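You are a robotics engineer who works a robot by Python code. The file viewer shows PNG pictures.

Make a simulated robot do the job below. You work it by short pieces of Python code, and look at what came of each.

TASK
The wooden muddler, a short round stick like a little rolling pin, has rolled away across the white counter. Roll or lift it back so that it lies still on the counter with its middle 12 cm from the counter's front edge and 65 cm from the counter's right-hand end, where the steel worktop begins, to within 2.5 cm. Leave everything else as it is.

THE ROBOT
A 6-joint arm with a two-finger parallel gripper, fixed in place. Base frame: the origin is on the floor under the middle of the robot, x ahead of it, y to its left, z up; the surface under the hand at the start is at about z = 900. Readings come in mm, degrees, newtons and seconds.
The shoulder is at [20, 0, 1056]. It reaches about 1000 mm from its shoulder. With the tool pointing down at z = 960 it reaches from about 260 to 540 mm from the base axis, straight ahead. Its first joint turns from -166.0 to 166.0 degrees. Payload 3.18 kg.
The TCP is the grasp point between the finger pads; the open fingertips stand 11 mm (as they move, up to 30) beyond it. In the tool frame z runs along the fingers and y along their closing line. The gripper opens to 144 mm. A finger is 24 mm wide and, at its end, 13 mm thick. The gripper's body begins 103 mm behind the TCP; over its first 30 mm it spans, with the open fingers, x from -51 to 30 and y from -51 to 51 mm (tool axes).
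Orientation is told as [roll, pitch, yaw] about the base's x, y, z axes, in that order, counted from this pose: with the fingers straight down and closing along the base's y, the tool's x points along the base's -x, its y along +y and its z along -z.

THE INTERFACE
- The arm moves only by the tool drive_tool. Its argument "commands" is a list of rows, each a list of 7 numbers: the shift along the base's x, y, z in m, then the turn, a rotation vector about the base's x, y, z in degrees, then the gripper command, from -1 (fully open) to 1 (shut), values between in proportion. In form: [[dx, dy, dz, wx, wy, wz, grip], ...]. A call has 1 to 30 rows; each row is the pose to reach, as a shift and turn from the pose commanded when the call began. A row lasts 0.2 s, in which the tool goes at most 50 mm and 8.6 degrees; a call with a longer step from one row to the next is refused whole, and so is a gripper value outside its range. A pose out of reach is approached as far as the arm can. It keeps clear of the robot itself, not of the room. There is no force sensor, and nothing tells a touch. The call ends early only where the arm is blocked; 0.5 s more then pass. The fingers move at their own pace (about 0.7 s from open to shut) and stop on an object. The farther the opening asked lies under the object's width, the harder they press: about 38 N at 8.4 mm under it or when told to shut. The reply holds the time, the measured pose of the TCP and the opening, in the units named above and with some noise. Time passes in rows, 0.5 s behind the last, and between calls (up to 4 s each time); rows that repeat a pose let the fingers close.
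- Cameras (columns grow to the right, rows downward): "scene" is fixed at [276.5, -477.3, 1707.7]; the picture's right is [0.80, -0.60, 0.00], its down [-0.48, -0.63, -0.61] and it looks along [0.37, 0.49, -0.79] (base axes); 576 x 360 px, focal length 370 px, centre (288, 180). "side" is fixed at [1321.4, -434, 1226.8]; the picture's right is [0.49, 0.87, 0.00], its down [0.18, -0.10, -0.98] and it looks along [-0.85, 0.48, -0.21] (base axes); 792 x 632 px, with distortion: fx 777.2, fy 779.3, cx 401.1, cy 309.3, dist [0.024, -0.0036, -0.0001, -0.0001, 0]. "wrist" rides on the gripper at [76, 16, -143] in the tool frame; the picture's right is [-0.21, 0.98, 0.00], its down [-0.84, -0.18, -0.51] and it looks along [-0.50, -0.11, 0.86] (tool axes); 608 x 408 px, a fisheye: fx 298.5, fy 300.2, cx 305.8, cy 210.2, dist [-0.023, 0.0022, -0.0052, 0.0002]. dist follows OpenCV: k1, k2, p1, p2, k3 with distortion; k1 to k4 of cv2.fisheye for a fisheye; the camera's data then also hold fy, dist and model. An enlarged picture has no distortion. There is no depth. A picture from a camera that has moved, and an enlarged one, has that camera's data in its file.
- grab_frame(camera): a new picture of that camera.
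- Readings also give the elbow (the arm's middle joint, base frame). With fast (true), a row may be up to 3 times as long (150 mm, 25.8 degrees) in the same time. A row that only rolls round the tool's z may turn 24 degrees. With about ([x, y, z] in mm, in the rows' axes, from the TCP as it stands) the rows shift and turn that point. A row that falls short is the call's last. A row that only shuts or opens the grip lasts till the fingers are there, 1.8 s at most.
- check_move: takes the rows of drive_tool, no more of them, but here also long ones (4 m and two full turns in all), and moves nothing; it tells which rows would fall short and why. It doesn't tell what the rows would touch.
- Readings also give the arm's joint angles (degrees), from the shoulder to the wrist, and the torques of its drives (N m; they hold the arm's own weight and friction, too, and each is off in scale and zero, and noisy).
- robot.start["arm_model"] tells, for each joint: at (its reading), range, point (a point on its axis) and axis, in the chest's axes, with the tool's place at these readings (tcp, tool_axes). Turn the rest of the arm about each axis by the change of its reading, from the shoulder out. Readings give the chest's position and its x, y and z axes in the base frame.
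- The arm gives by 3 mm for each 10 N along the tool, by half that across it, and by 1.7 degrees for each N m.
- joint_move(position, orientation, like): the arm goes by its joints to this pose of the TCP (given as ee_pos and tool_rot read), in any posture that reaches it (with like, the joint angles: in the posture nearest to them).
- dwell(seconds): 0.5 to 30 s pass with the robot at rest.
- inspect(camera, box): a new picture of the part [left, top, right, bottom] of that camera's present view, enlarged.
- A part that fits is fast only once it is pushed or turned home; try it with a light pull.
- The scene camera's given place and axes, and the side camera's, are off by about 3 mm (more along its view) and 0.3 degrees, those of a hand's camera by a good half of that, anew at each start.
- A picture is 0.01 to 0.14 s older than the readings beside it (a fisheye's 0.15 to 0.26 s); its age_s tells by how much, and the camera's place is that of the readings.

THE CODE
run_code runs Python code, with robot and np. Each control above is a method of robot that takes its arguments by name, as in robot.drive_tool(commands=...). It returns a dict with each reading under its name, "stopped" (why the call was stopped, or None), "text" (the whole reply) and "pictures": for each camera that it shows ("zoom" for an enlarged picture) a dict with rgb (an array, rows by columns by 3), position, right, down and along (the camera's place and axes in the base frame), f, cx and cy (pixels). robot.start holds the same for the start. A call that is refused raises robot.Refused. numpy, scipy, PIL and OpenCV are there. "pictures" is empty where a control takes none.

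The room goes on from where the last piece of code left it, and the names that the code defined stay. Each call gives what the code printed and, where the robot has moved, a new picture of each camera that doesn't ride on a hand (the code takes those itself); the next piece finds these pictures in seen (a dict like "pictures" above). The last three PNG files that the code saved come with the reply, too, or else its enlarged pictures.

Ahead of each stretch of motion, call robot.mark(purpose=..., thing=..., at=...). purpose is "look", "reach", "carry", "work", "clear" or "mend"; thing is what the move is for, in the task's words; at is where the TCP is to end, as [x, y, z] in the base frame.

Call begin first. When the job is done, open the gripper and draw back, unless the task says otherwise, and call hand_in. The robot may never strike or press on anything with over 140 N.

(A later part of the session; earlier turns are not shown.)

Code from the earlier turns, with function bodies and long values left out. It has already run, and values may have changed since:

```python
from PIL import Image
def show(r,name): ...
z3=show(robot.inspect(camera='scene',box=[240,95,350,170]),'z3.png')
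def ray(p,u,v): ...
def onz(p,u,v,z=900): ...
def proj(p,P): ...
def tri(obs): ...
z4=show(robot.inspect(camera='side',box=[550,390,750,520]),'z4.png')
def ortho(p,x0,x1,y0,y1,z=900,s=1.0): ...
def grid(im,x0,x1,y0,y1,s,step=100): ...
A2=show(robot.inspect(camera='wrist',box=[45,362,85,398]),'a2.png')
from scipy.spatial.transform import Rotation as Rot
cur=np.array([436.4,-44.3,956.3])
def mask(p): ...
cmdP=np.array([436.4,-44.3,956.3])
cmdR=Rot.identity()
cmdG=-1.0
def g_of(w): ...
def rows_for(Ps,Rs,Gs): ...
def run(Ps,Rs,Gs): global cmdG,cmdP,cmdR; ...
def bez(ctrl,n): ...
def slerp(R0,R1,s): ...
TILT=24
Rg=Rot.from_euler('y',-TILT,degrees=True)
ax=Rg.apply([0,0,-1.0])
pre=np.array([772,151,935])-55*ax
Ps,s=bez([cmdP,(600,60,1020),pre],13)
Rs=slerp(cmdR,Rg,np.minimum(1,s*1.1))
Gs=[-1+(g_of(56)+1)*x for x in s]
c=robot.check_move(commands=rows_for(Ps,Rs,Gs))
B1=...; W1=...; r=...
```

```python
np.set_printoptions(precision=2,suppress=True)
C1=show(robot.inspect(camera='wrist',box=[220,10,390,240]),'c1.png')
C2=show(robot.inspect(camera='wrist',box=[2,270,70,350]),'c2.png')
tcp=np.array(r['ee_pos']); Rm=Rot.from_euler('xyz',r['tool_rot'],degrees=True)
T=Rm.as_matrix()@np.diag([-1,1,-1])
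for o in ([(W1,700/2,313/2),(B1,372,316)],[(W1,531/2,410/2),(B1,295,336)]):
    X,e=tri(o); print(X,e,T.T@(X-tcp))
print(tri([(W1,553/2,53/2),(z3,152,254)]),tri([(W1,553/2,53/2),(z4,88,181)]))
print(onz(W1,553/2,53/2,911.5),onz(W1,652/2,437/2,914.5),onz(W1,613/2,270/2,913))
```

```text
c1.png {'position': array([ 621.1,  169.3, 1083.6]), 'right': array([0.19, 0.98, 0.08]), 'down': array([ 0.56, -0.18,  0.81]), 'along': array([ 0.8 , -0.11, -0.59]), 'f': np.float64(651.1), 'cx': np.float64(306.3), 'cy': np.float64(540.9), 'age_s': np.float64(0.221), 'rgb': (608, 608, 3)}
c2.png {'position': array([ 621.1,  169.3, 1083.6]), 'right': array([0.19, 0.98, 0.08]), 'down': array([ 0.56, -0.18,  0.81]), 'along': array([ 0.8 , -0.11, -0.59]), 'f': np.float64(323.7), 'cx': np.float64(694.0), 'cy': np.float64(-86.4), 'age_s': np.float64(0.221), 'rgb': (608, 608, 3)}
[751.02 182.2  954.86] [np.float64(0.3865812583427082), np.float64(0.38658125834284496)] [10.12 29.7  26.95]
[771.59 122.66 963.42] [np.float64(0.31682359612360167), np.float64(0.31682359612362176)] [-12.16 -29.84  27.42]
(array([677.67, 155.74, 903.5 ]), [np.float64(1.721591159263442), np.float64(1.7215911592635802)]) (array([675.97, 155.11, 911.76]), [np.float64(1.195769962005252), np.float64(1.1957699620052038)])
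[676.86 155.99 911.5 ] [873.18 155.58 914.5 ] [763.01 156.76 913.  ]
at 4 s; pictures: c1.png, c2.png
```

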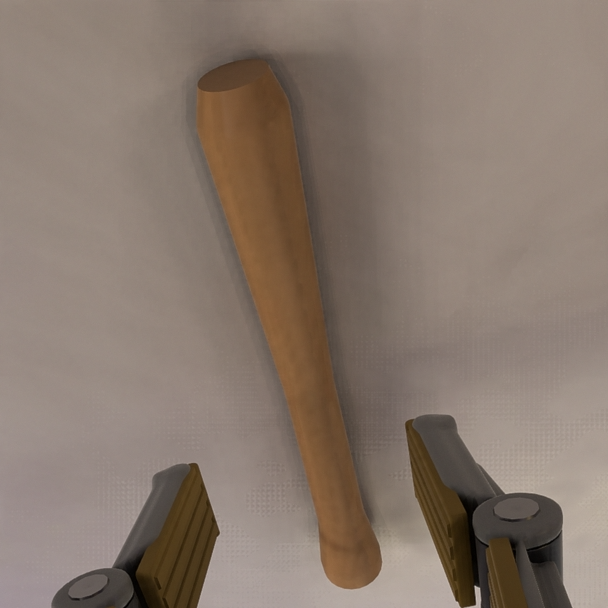

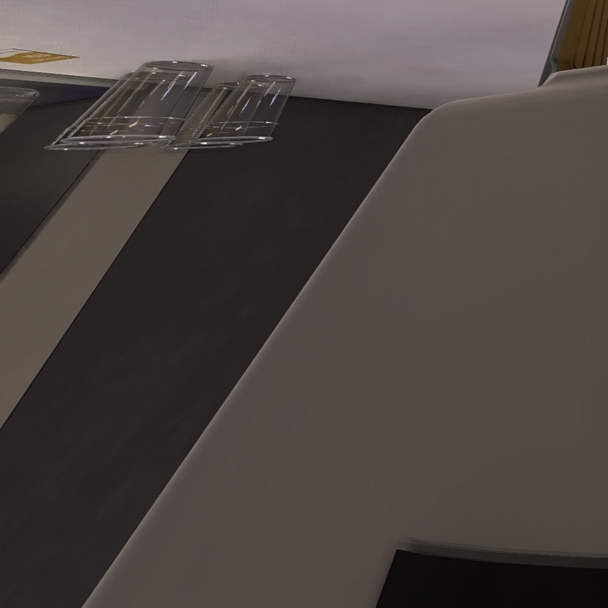

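```python
grasp=np.array([772,154,935.5])
robot.mark(purpose='reach',thing='wooden muddler',at=[float(x) for x in grasp])
Ps,s=bez([cmdP,grasp],5)
Rs=[Rg]*5; Gs=[cmdG]*5
Ps+= [grasp]; Rs+=[Rg]; Gs+=[1.0]
r=run(Ps,Rs,Gs)
W2=robot.grab_frame(camera='wrist')['pictures']['wrist']
Image.fromarray(W2['rgb']).resize((1216,816),Image.LANCZOS).save('w2.png')
B2=show(robot.inspect(camera='side',box=[550,370,750,520]),'b2.png')
```

```text
t: 6.1
ee_pos: [772.5, 153.7, 935.3]
tool_rot: [-0.1, -23.7, 0.0]
gripper_width: 18.1
joint angles: [-13.5, 52.6, 0.0, 58.7, -7.6, 45.7, 17.6]
joint torques: [0.31, -39.09, -0.28, -9.47, -0.1, -0.63, 0.02]
elbow: [346.6, 81.3, 1265.3]
joints allow a turn about the tool's z of: [150.0, -190.0]
chest position: [-0.1, -0.8, 1056.6]
chest axes: [[1.0, 0.0, 0.0], [0.0, 1.0, 0.0], [0.0, 0.0, 1.0]]
b2.png {'position': array([1321.4, -434. , 1226.8]), 'right': array([0.49, 0.87, 0.  ]), 'down': array([ 0.18, -0.1 , -0.98]), 'along': array([-0.85,  0.48, -0.21]), 'f': np.float64(3096.4), 'cx': np.float64(-591.9), 'cy': np.float64(-221.7), 'age_s': np.float64(0.076), 'rgb': (632, 792, 3)}
at 6 s; pictures: scene, side, w2.png, b2.png
```

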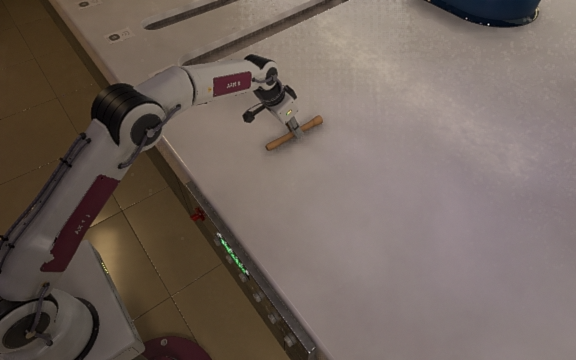

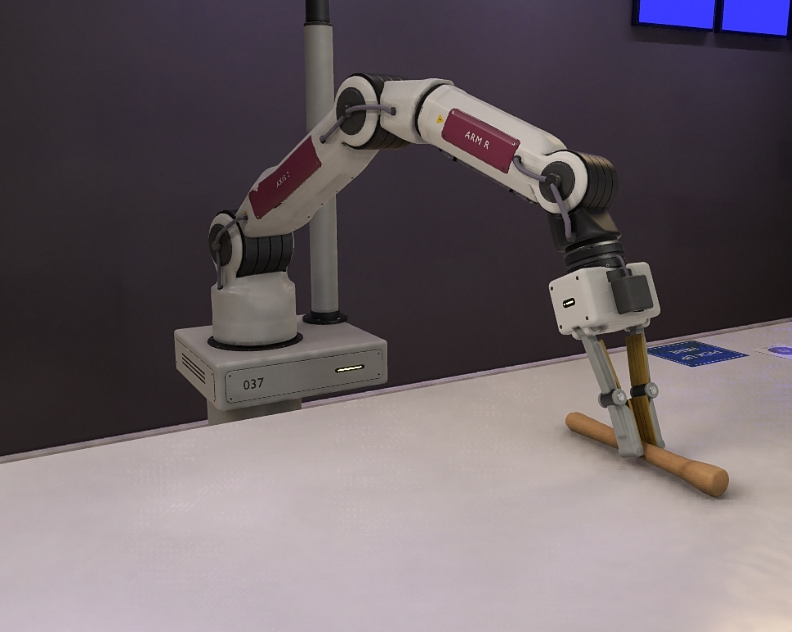

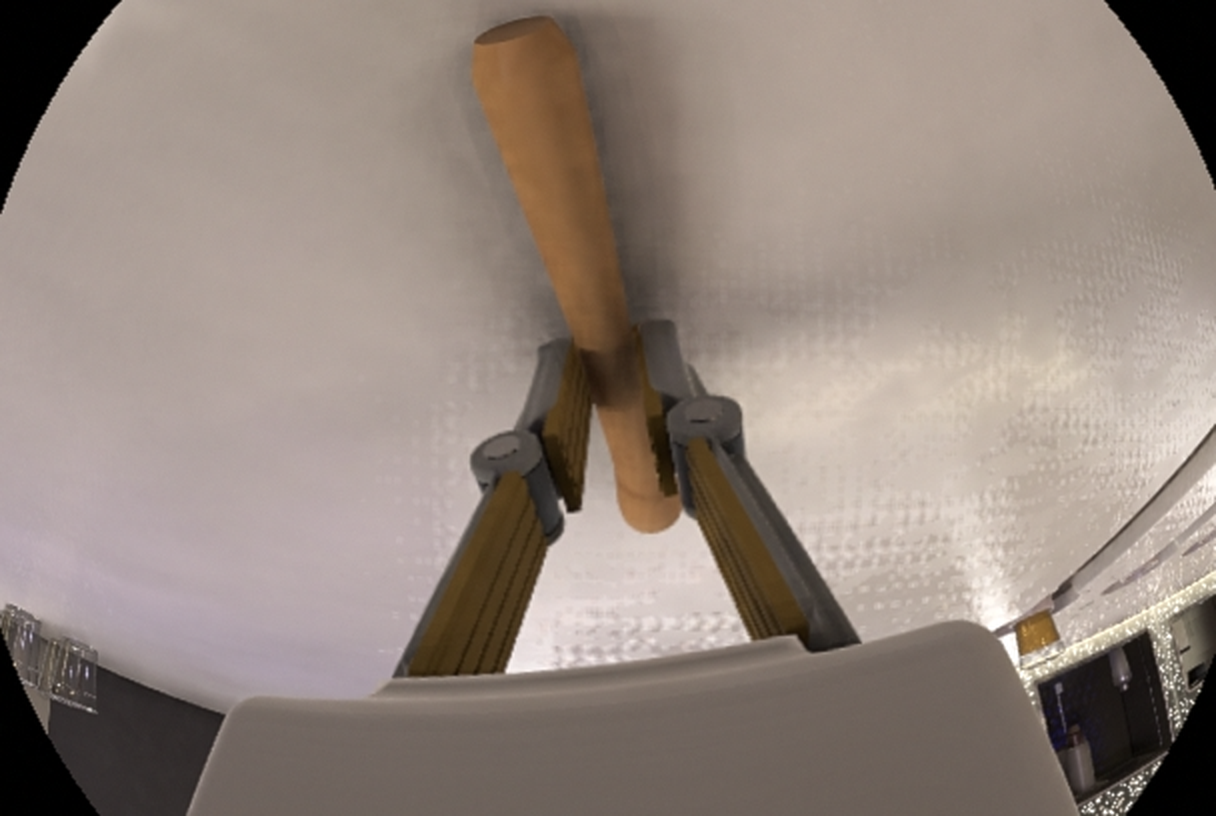

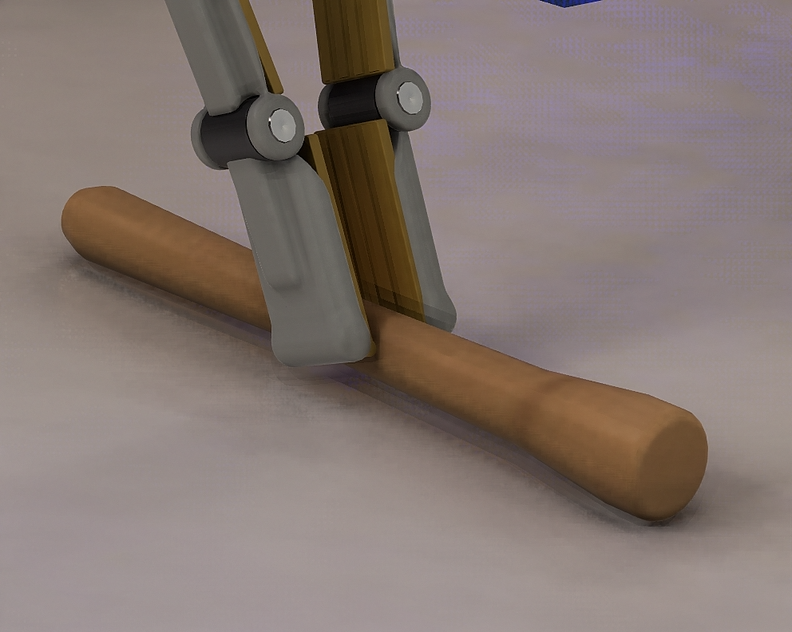

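```python
over=np.array([565,-293,980])
Ps,s=bez([cmdP,cmdP+[-10,0,90],(590,-240,1020),over],18)
Rs=[Rg]*len(Ps); Gs=[1.0]*len(Ps)
print(np.round(Ps), max(np.linalg.norm(np.diff([cmdP]+Ps,axis=0),axis=1)))
c=robot.check_move(commands=rows_for(Ps,Rs,Gs)); print(c['text'])
if 'every row is in reach' in c['text']:
    robot.mark(purpose='carry',thing='wooden muddler',at=[565.0,-293.0,935.5])
    r=run(Ps,Rs,Gs)
    W3=robot.grab_frame(camera='wrist')['pictures']['wrist']
    Image.fromarray(W3['rgb']).resize((1216,816),Image.LANCZOS).save('w3.png')
    b=(350,1100,-1100,0)
    Image.fromarray(grid(ortho(W3,*b,s=1),*b,1)).save('o3.png')
```

```text
[[ 771.  154.  940.]
 [ 768.  149.  952.]
 [ 761.  136.  966.]
 [ 750.  114.  978.]
 [ 737.   86.  988.]
 [ 721.   54.  995.]
 [ 705.   18. 1001.]
 [ 688.  -20. 1005.]
 [ 670.  -59. 1007.]
 [ 652.  -98. 1008.]
 [ 635. -137. 1007.]
 [ 619. -173. 1005.]
 [ 604. -207. 1002.]
 [ 591. -236.  998.]
 [ 580. -260.  993.]
 [ 572. -278.  987.]
 [ 567. -289.  982.]
 [ 565. -293.  980.]] 43.08039343317483
every row is in reach
t: 10.1
ee_pos: [565.0, -293.8, 981.9]
tool_rot: [0.0, -23.8, 0.1]
gripper_width: 0.1
joint angles: [33.8, 29.4, 0.0, 94.6, 21.6, 37.9, -48.9]
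joint torques: [0.04, -29.15, -0.19, -9.07, 0.2, -0.45, 0.09]
elbow: [208.4, -127.7, 1381.2]
joints allow a turn about the tool's z of: [220.0, -120.0]
chest position: [-0.1, -0.8, 1056.6]
chest axes: [[1.0, 0.0, 0.0], [0.0, 1.0, 0.0], [0.0, 0.0, 1.0]]
at 10 s; pictures: scene, side, w3.png, o3.png
```

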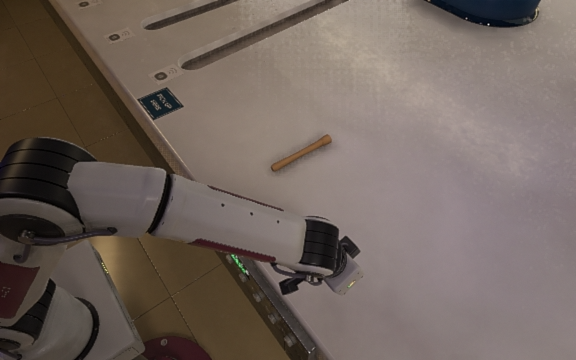

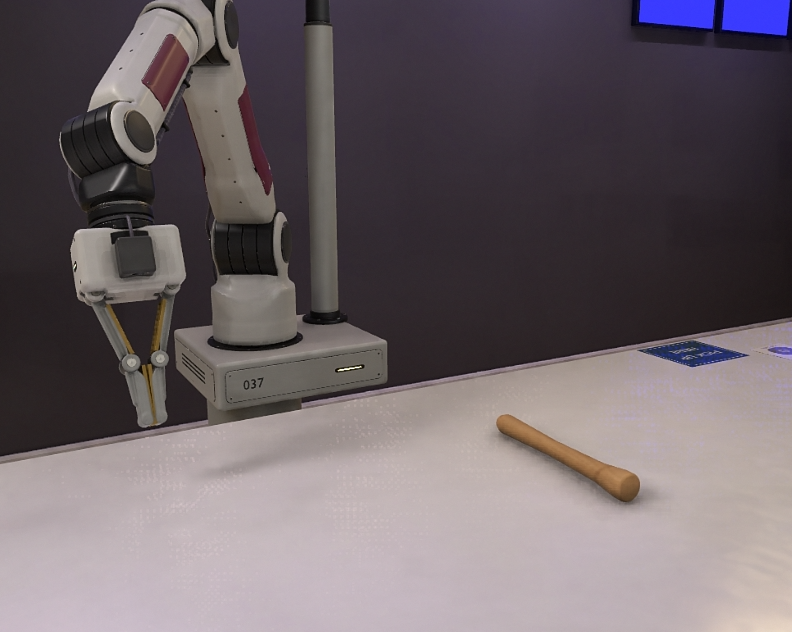

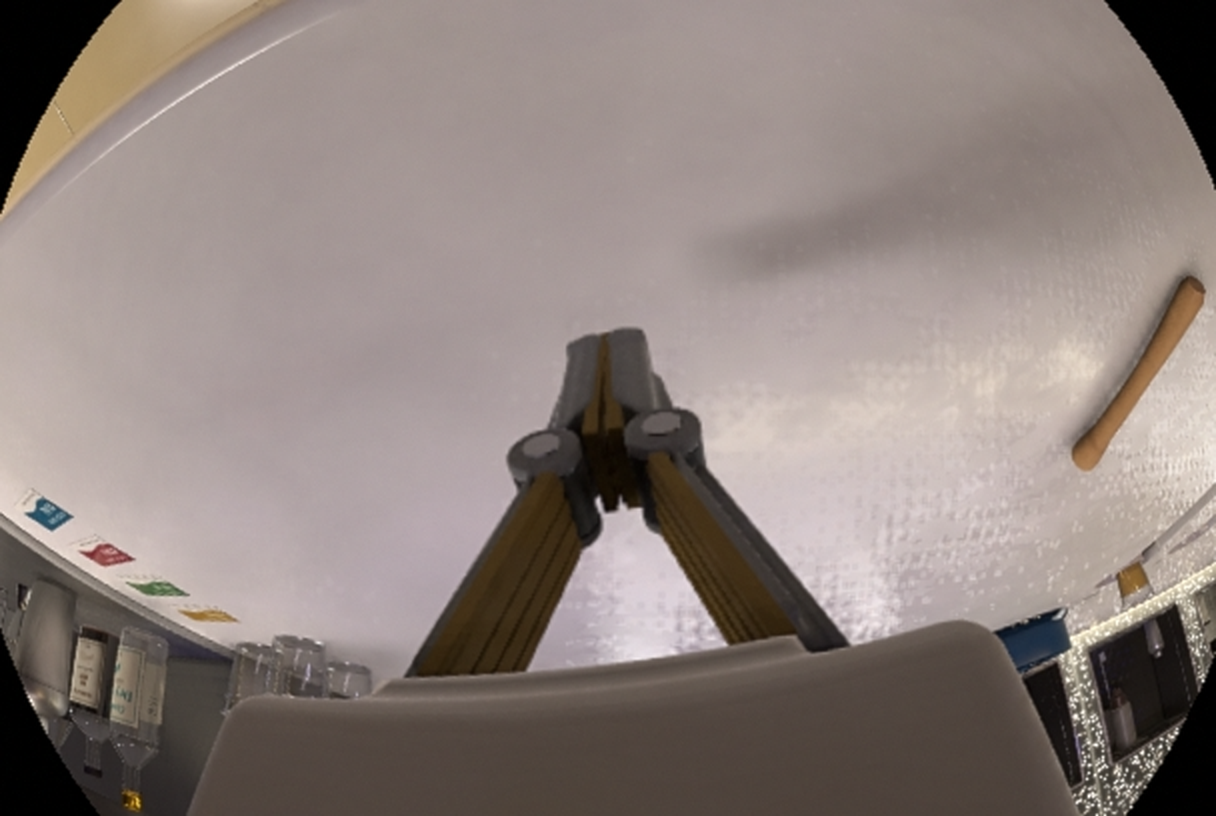

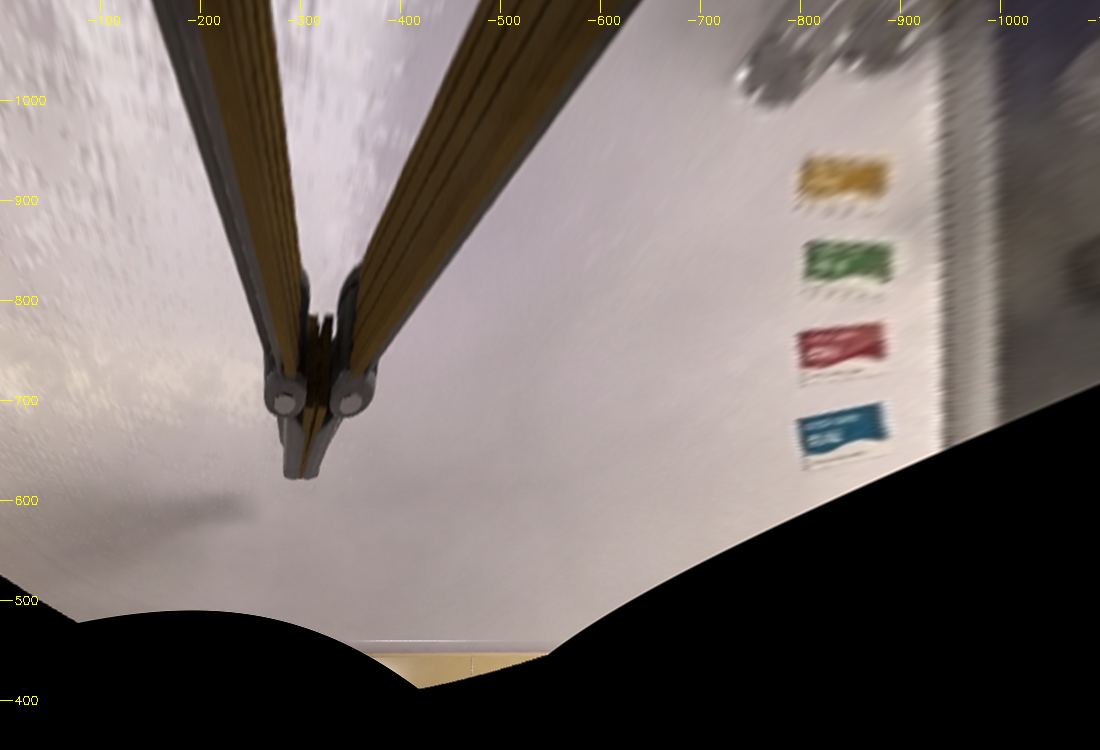

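```python
D1=show(robot.inspect(camera='wrist',box=[15,255,125,335]),'d1.png')
D2=show(robot.inspect(camera='side',box=[480,390,660,520]),'d2.png')
D3=show(robot.inspect(camera='scene',box=[255,120,351,180]),'d3.png')
```

```text
d1.png {'position': array([ 437.1, -276.4, 1081.9]), 'right': array([0.19, 0.98, 0.08]), 'down': array([ 0.56, -0.18,  0.81]), 'along': array([ 0.8 , -0.1 , -0.59]), 'f': np.float64(563.5), 'cx': np.float64(1006.4), 'cy': np.float64(40.0), 'age_s': np.float64(0.222), 'rgb': (608, 608, 3)}
d2.png {'position': array([1321.4, -434. , 1226.8]), 'right': array([0.49, 0.87, 0.  ]), 'down': array([ 0.18, -0.1 , -0.98]), 'along': array([-0.85,  0.48, -0.21]), 'f': np.float64(3431.5), 'cx': np.float64(-348.0), 'cy': np.float64(-324.2), 'age_s': np.float64(0.06), 'rgb': (632, 792, 3)}
d3.png {'position': array([ 276.5, -477.3, 1707.7]), 'right': array([ 0.8, -0.6,  0. ]), 'down': array([-0.48, -0.63, -0.61]), 'along': array([ 0.37,  0.49, -0.79]), 'f': np.float64(2219.6), 'cx': np.float64(198.0), 'cy': np.float64(360.0), 'age_s': np.float64(0.089), 'rgb': (360, 576, 3)}
at 10 s; pictures: d1.png, d2.png, d3.png
```

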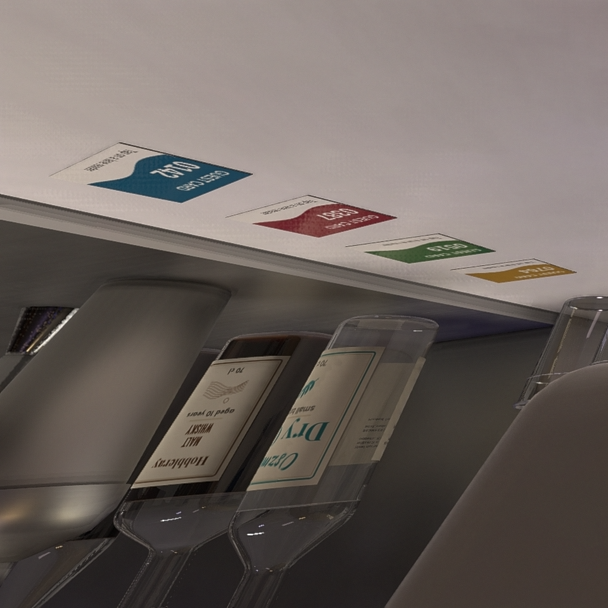

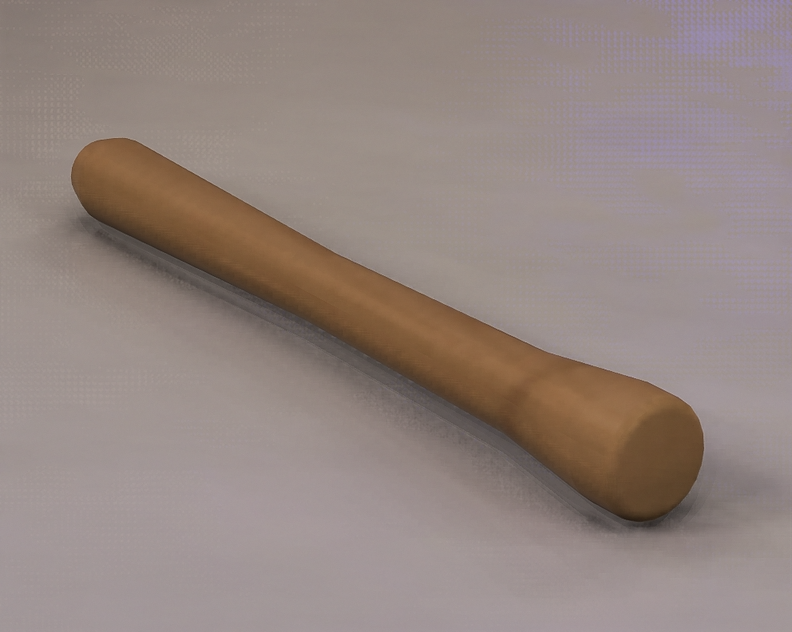

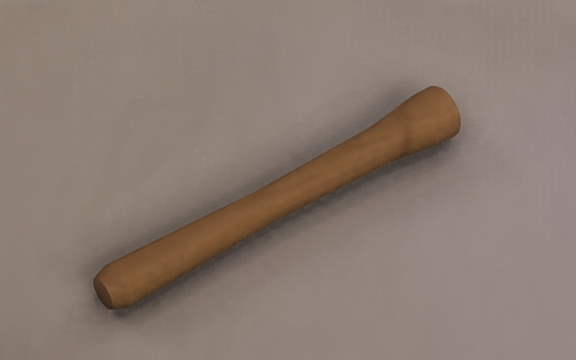

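```python
D4=show(robot.inspect(camera='side',box=[85,290,215,440]),'d4.png')
Image.fromarray(B2['rgb'][230:430,220:500]).resize((1120,800),Image.LANCZOS).save('b2z.png')
Image.fromarray(W2['rgb'][130:290,220:390]).resize((1020,960),Image.LANCZOS).save('w2z.png')
```

```text
d4.png {'position': array([1321.4, -434. , 1226.8]), 'right': array([0.49, 0.87, 0.  ]), 'down': array([ 0.18, -0.1 , -0.98]), 'along': array([-0.85,  0.48, -0.21]), 'f': np.float64(3290.3), 'cx': np.float64(1455.6), 'cy': np.float64(81.4), 'age_s': np.float64(0.06), 'rgb': (632, 792, 3)}
at 10 s; pictures: d4.png, b2z.png, w2z.png
```

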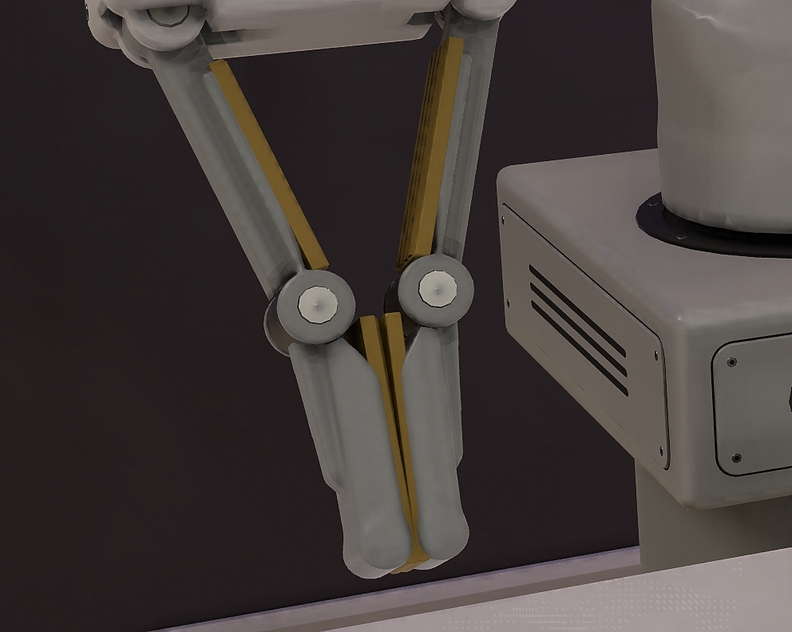

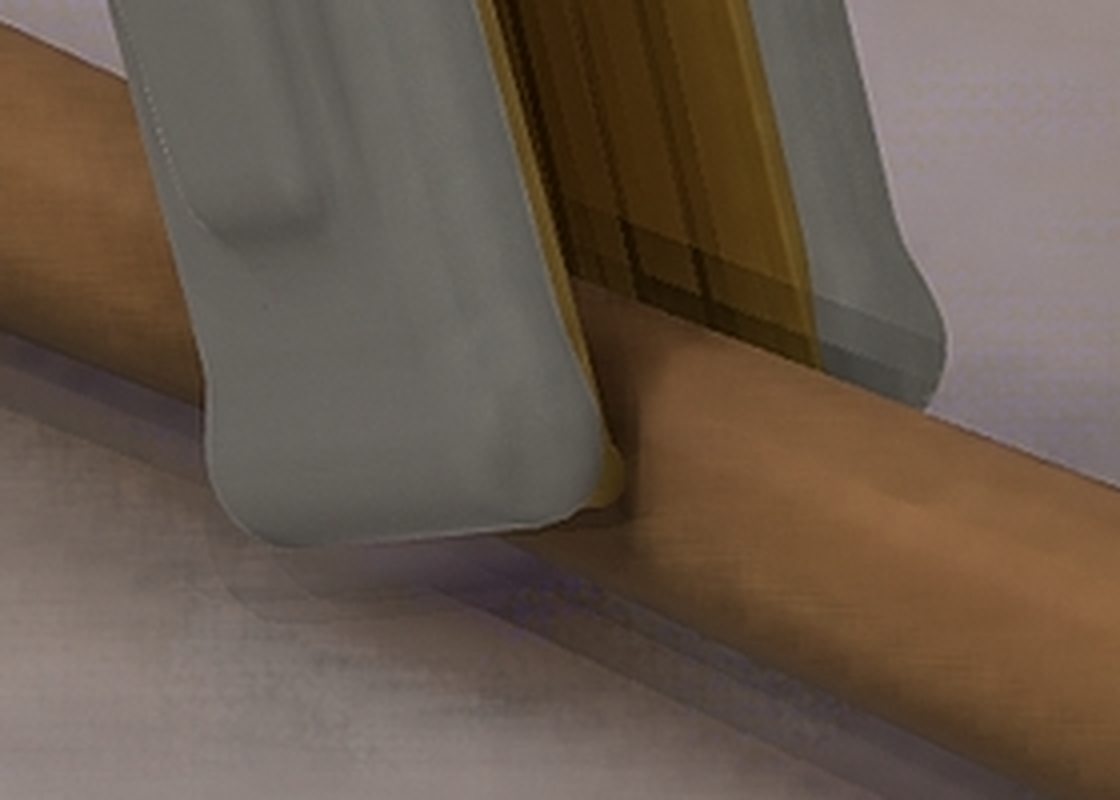

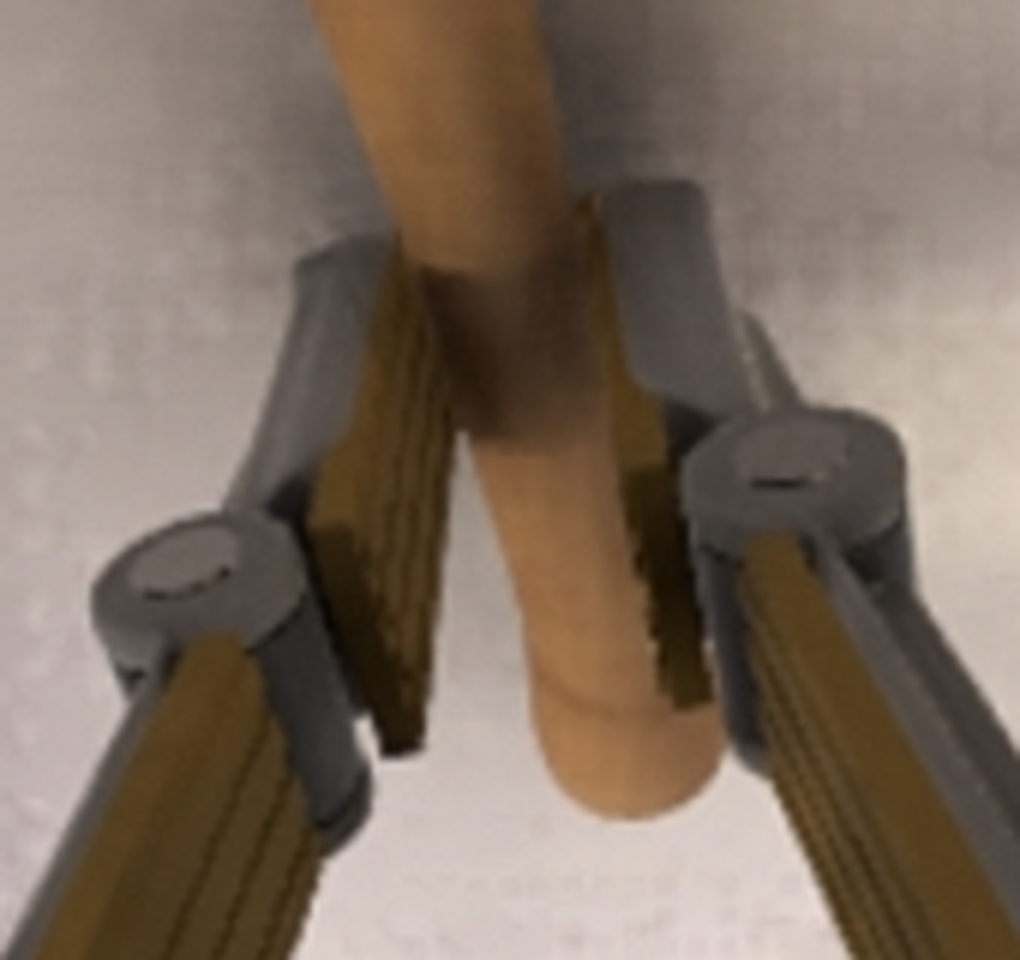

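```python
def ony(p,u,v,y):
    d=ray(p,u,v); return p['position']+d*(y-p['position'][1])/d[1]
print('pad front corner at grasp',ony(B2,375,356,145.5), 'outer rear',ony(B2,286,366,136))
tcp=np.array(r['ee_pos']); Rm=Rot.from_euler('xyz',r['tool_rot'],degrees=True); T=Rm.as_matrix()@np.diag([-1,1,-1])
# shut tip: front corner on tool plane x=-11
d=ray(D4,420,562); lam=(-11-(T.T@(D4['position']-tcp))[0])/(T.T@d)[0]; print('shut tip in tool',T.T@(D4['position']+lam*d-tcp))
print('ends',tri([(D3,102,292),(D2,94,176)]),tri([(D3,449,108),(D2,662,463)]))
print('scene',onz(D3,102,292,911.5),onz(D3,449,108,914.5),'was',onz(z3,152,254,911.5),onz(z3,411,112,914.5))
print('side',onz(D2,94,176,911.5),onz(D2,662,463,914.5),'was',onz(z4,88,181,911.5),onz(z4,682,424,914.5))
for nm,c in {'blue':[(49,176),(121,142),(253,174),(181,203)],'red':[(226,217),(307,194),(397,217),(319,237)],'green':[(345,247),(440,234),(496,251),(407,263)]}.items():
    P=[onz(D1,*q,900.8) for q in c]
    print(nm,[p[:2] for p in P],[round(np.linalg.norm(P[i]-P[(i+1)%len(P)]),1) for i in range(len(P))])
for q in [(0,194),(280,254),(558,313)]: print(q,onz(D1,*q))
for P in [(745,95,931),(735,95,931)]:
  for t in (10,12,14,16,18):
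    v=(Rot.from_euler('y',-t,degrees=True)*cmdR.inv()).as_rotvec(degrees=True)
    c=robot.check_move(commands=[list((np.array(P)-cmdP)/1000)+list(v)+[0.2]])
    print(P,t,c['text'][:120])
```

```text
pad front corner at grasp [793.59 145.5  914.75] outer rear [772.67 136.   906.26]
shut tip in tool [-11.     0.89  27.54]
ends (array([639.85,  78.43, 910.12]), [np.float64(1.399273596418806), np.float64(1.3992735964189127)]) (array([845.91,  69.91, 914.65]), [np.float64(3.1815687457567368), np.float64(3.181568745756771)])
scene [638.46  75.83 911.5 ] [843.57  66.38 914.5 ] was [671.83 149.33 911.5 ] [876.81 148.21 914.5 ]
side [641.3   78.64 911.5 ] [843.32  75.81 914.5 ] was [675.03 154.36 911.5 ] [875.07 160.54 914.5 ]
blue [array([ 646.17, -887.87]), array([ 629.26, -804.75]), array([ 681.25, -794.87]), array([ 698.79, -879.02])] [np.float64(84.8), np.float64(52.9), np.float64(86.0), np.float64(53.4)]
red [array([ 726.03, -885.21]), array([ 714.91, -801.66]), array([ 767.91, -795.53]), array([ 778.88, -879.87])] [np.float64(84.3), np.float64(53.4), np.float64(85.1), np.float64(53.1)]
green [array([ 803.53, -888.55]), array([ 808.17, -804.22]), array([ 859.67, -805.98]), array([ 855.13, -891.7 ])] [np.float64(84.5), np.float64(51.5), np.float64(85.8), np.float64(51.7)]
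(0, 194) [ 655.12 -944.26  900.  ]
(280, 254) [ 798.49 -945.33  900.  ]
(558, 313) [1076.43 -945.22  900.  ]
(745, 95, 931) 10 would fall short: row 1 (row 1: joint 5 at its end (1 is at the shoulder); short by 58.0 mm and 3.0 degrees; no clear po
(745, 95, 931) 12 would fall short: row 1 (row 1: joint 5 at its end (1 is at the shoulder); short by 33.0 mm and 1.0 degrees; no clear po
(745, 95, 931) 14 every row is in reach
(745, 95, 931) 16 every row is in reach
(745, 95, 931) 18 every row is in reach
(735, 95, 931) 10 would fall short: row 1 (row 1: joint 5 at its end (1 is at the shoulder); short by 46.0 mm and 2.0 degrees; no clear po
(735, 95, 931) 12 would fall short: row 1 (row 1: joint 5 at its end (1 is at the shoulder); short by 19.0 mm and 1.0 degrees; no clear po
(735, 95, 931) 14 every row is in reach
(735, 95, 931) 16 every row is in reach
(735, 95, 931) 18 every row is in reach
at 10 s; pictures: scene, side
```

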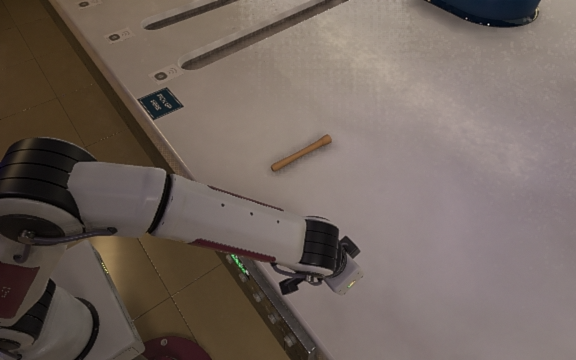

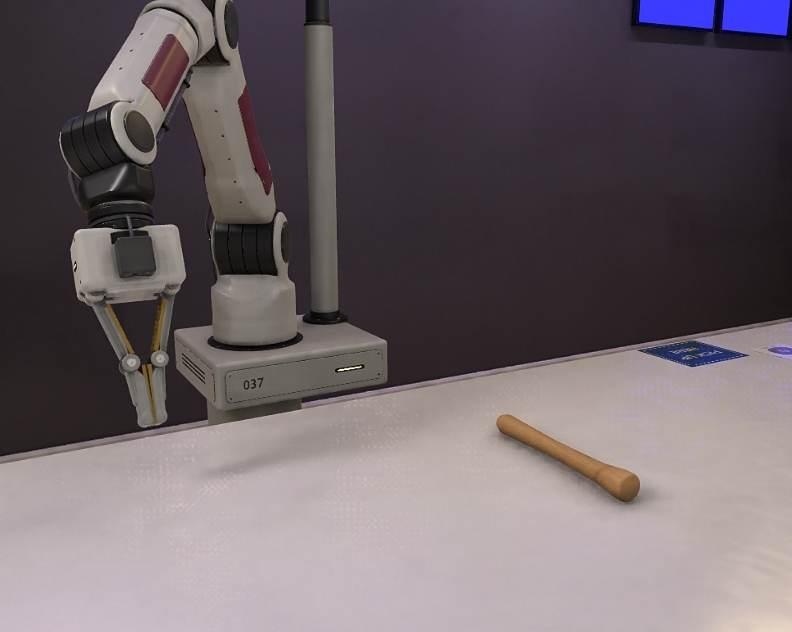

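```python
Rg2=Rot.from_euler('xyz',[0,-15,-2.4],degrees=True)
grasp=np.array([739.5,76.7,931.5])
Ps,s=bez([cmdP,(620,-130,1000),(715,90,1030),grasp],17)
Rs=slerp(cmdR,Rg2,np.minimum(1,s*1.05)); Gs=[1+(g_of(52)-1)*min(1,x*2) for x in s]
print(np.round(Ps), max(np.linalg.norm(np.diff([cmdP]+Ps,axis=0),axis=1)))
c=robot.check_move(commands=rows_for(Ps,Rs,Gs)); print(c['text'])
```

```text
[[ 566. -289.  981.]
 [ 570. -277.  982.]
 [ 577. -259.  984.]
 [ 585. -235.  987.]
 [ 596. -206.  990.]
 [ 608. -174.  994.]
 [ 622. -140.  997.]
 [ 636. -104.  999.]
 [ 652.  -68. 1000.]
 [ 668.  -33. 1000.]
 [ 684.    0.  997.]
 [ 699.   30.  990.]
 [ 714.   54.  980.]
 [ 726.   70.  964.]
 [ 734.   77.  948.]
 [ 738.   77.  936.]
 [ 740.   77.  932.]] 39.17491783958295
every row is in reach
at 10 s; pictures: scene, side
```

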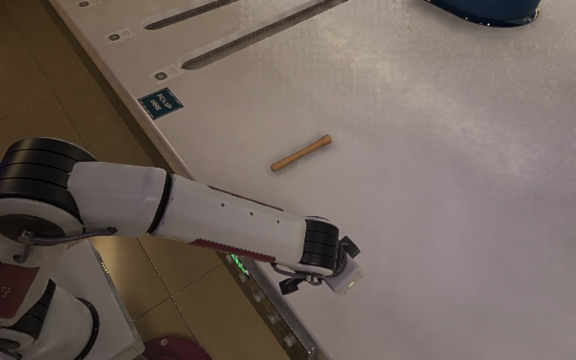

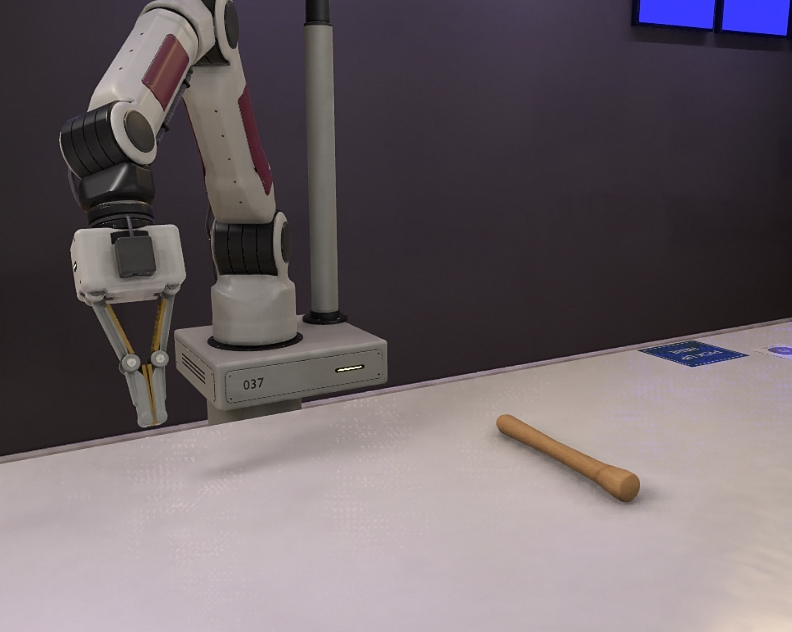

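```python
robot.mark(purpose='mend',thing='wooden muddler',at=[float(x) for x in grasp])
r=run(Ps,Rs,Gs)
W4=robot.grab_frame(camera='wrist')['pictures']['wrist']
Image.fromarray(W4['rgb']).resize((1216,816),Image.LANCZOS).save('w4.png')
E1=show(robot.inspect(camera='side',box=[495,380,645,505]),'e1.png')
```

```text
t: 13.9
ee_pos: [738.0, 76.7, 931.2]
tool_rot: [0.3, -14.9, -2.4]
gripper_width: 51.7
joint angles: [-6.8, 50.3, 0.0, 61.5, -2.7, 53.5, 10.5]
joint torques: [-0.31, -36.92, -0.17, -9.45, -0.05, -0.43, 0.04]
elbow: [344.8, 39.6, 1278.0]
joints allow a turn about the tool's z of: [160.0, -180.0]
chest position: [-0.1, -0.8, 1056.6]
chest axes: [[1.0, 0.0, 0.0], [0.0, 1.0, 0.0], [0.0, 0.0, 1.0]]
e1.png {'position': array([1321.4, -434. , 1226.8]), 'right': array([0.49, 0.87, 0.  ]), 'down': array([ 0.18, -0.1 , -0.98]), 'along': array([-0.85,  0.48, -0.21]), 'f': np.float64(3945.3), 'cx': np.float64(-459.7), 'cy': np.float64(-357.1), 'age_s': np.float64(0.112), 'rgb': (632, 792, 3)}
at 14 s; pictures: scene, side, w4.png, e1.png
```

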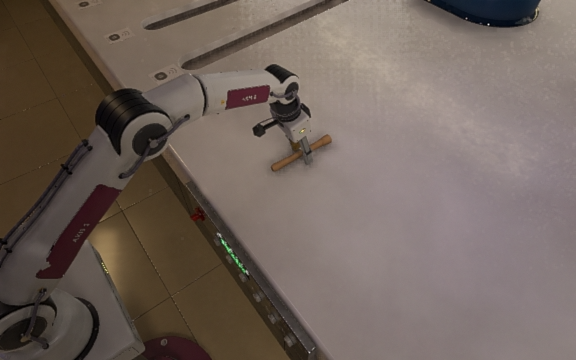

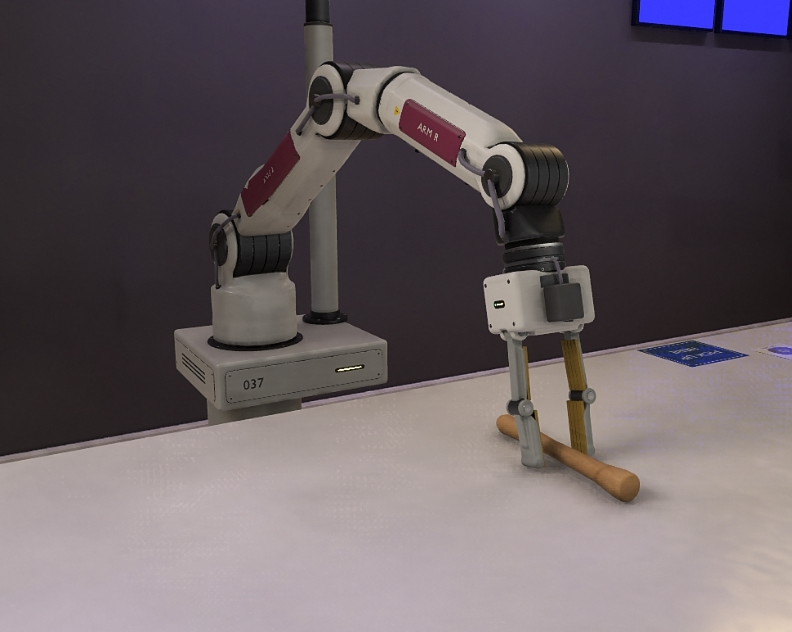

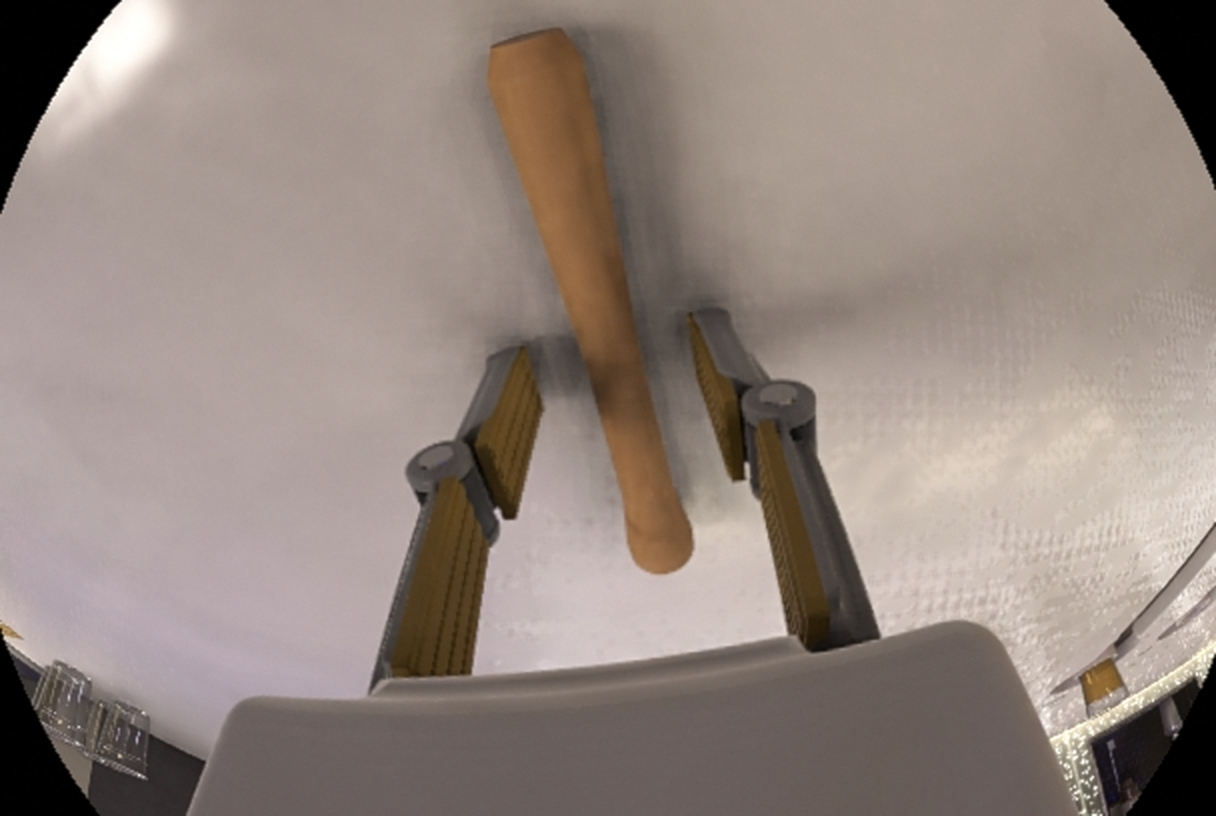

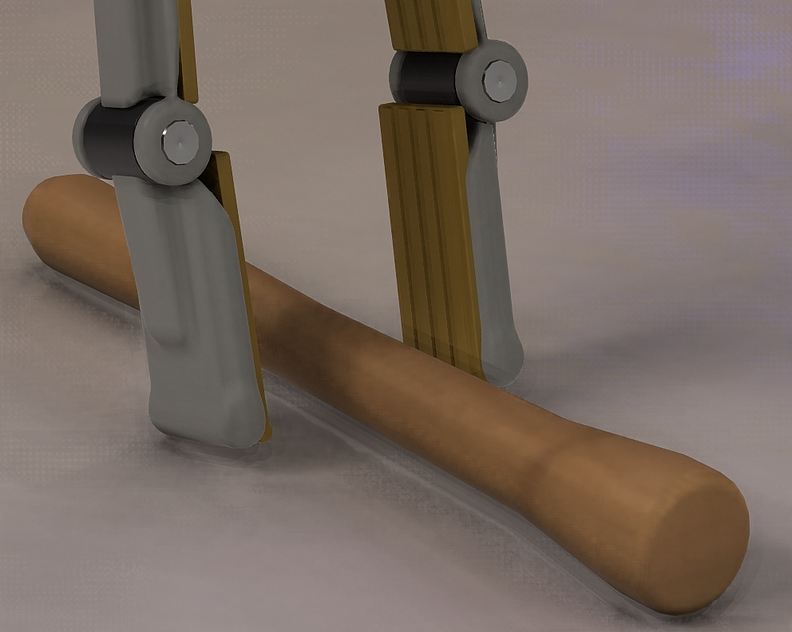

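```python
print('front corner',ony(E1,271,441,50.3))
robot.mark(purpose='mend',thing='wooden muddler',at=[float(x) for x in grasp])
r=run([grasp],[Rg2],[g_of(10)])
E2=show(robot.inspect(camera='side',box=[495,380,645,505]),'e2.png')
W5=robot.grab_frame(camera='wrist')['pictures']['wrist']
if r['gripper_width']>15:
    up=np.array([727,66,957])
    robot.mark(purpose='carry',thing='wooden muddler',at=[564.0,-298.0,932.0])
    Ps,s=bez([cmdP,cmdP+[-4,0,18],up],4)
    r=run(Ps,[Rg2]*4,[cmdG]*4)
    E3=show(robot.inspect(camera='side',box=[475,350,635,490]),'e3.png')
    W6=robot.grab_frame(camera='wrist')['pictures']['wrist']
    Image.fromarray(np.hstack([W5['rgb'][:330,180:430],W6['rgb'][:330,180:430]])).resize((1500,990),Image.LANCZOS).save('w56.png')
```

```text
front corner [753.7   50.3  906.55]
t: 15.0
ee_pos: [737.9, 76.8, 931.1]
tool_rot: [0.2, -14.9, -2.4]
gripper_width: 17.9
joint angles: [-6.9, 50.3, 0.0, 61.5, -2.9, 53.5, 10.6]
joint torques: [0.71, -37.26, -0.08, -9.29, 0.0, -0.03, -0.07]
elbow: [344.8, 39.6, 1278.0]
joints allow a turn about the tool's z of: [160.0, -180.0]
chest position: [-0.1, -0.8, 1056.6]
chest axes: [[1.0, 0.0, 0.0], [0.0, 1.0, 0.0], [0.0, 0.0, 1.0]]
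e2.png {'position': array([1321.4, -434. , 1226.8]), 'right': array([0.49, 0.87, 0.  ]), 'down': array([ 0.18, -0.1 , -0.98]), 'along': array([-0.85,  0.48, -0.21]), 'f': np.float64(3945.3), 'cx': np.float64(-459.7), 'cy': np.float64(-357.1), 'age_s': np.float64(0.074), 'rgb': (632, 792, 3)}
t: 16.2
ee_pos: [726.2, 65.5, 955.7]
tool_rot: [0.2, -14.9, -2.4]
gripper_width: 17.9
joint angles: [-6.1, 46.9, 0.0, 64.0, -2.6, 54.3, 9.7]
joint torques: [0.65, -37.15, -0.11, -9.97, 0.01, -0.22, -0.03]
elbow: [334.1, 34.1, 1298.1]
joints allow a turn about the tool's z of: [160.0, -180.0]
chest position: [-0.1, -0.8, 1056.6]
chest axes: [[1.0, 0.0, 0.0], [0.0, 1.0, 0.0], [0.0, 0.0, 1.0]]
e3.png {'position': array([1321.4, -434. , 1226.8]), 'right': array([0.49, 0.87, 0.  ]), 'down': array([ 0.18, -0.1 , -0.98]), 'along': array([-0.85,  0.48, -0.21]), 'f': np.float64(3525.2), 'cx': np.float64(-300.8), 'cy': np.float64(-184.0), 'age_s': np.float64(0.086), 'rgb': (632, 792, 3)}
at 16 s; pictures: scene, side, e2.png, e3.png, w56.png
```

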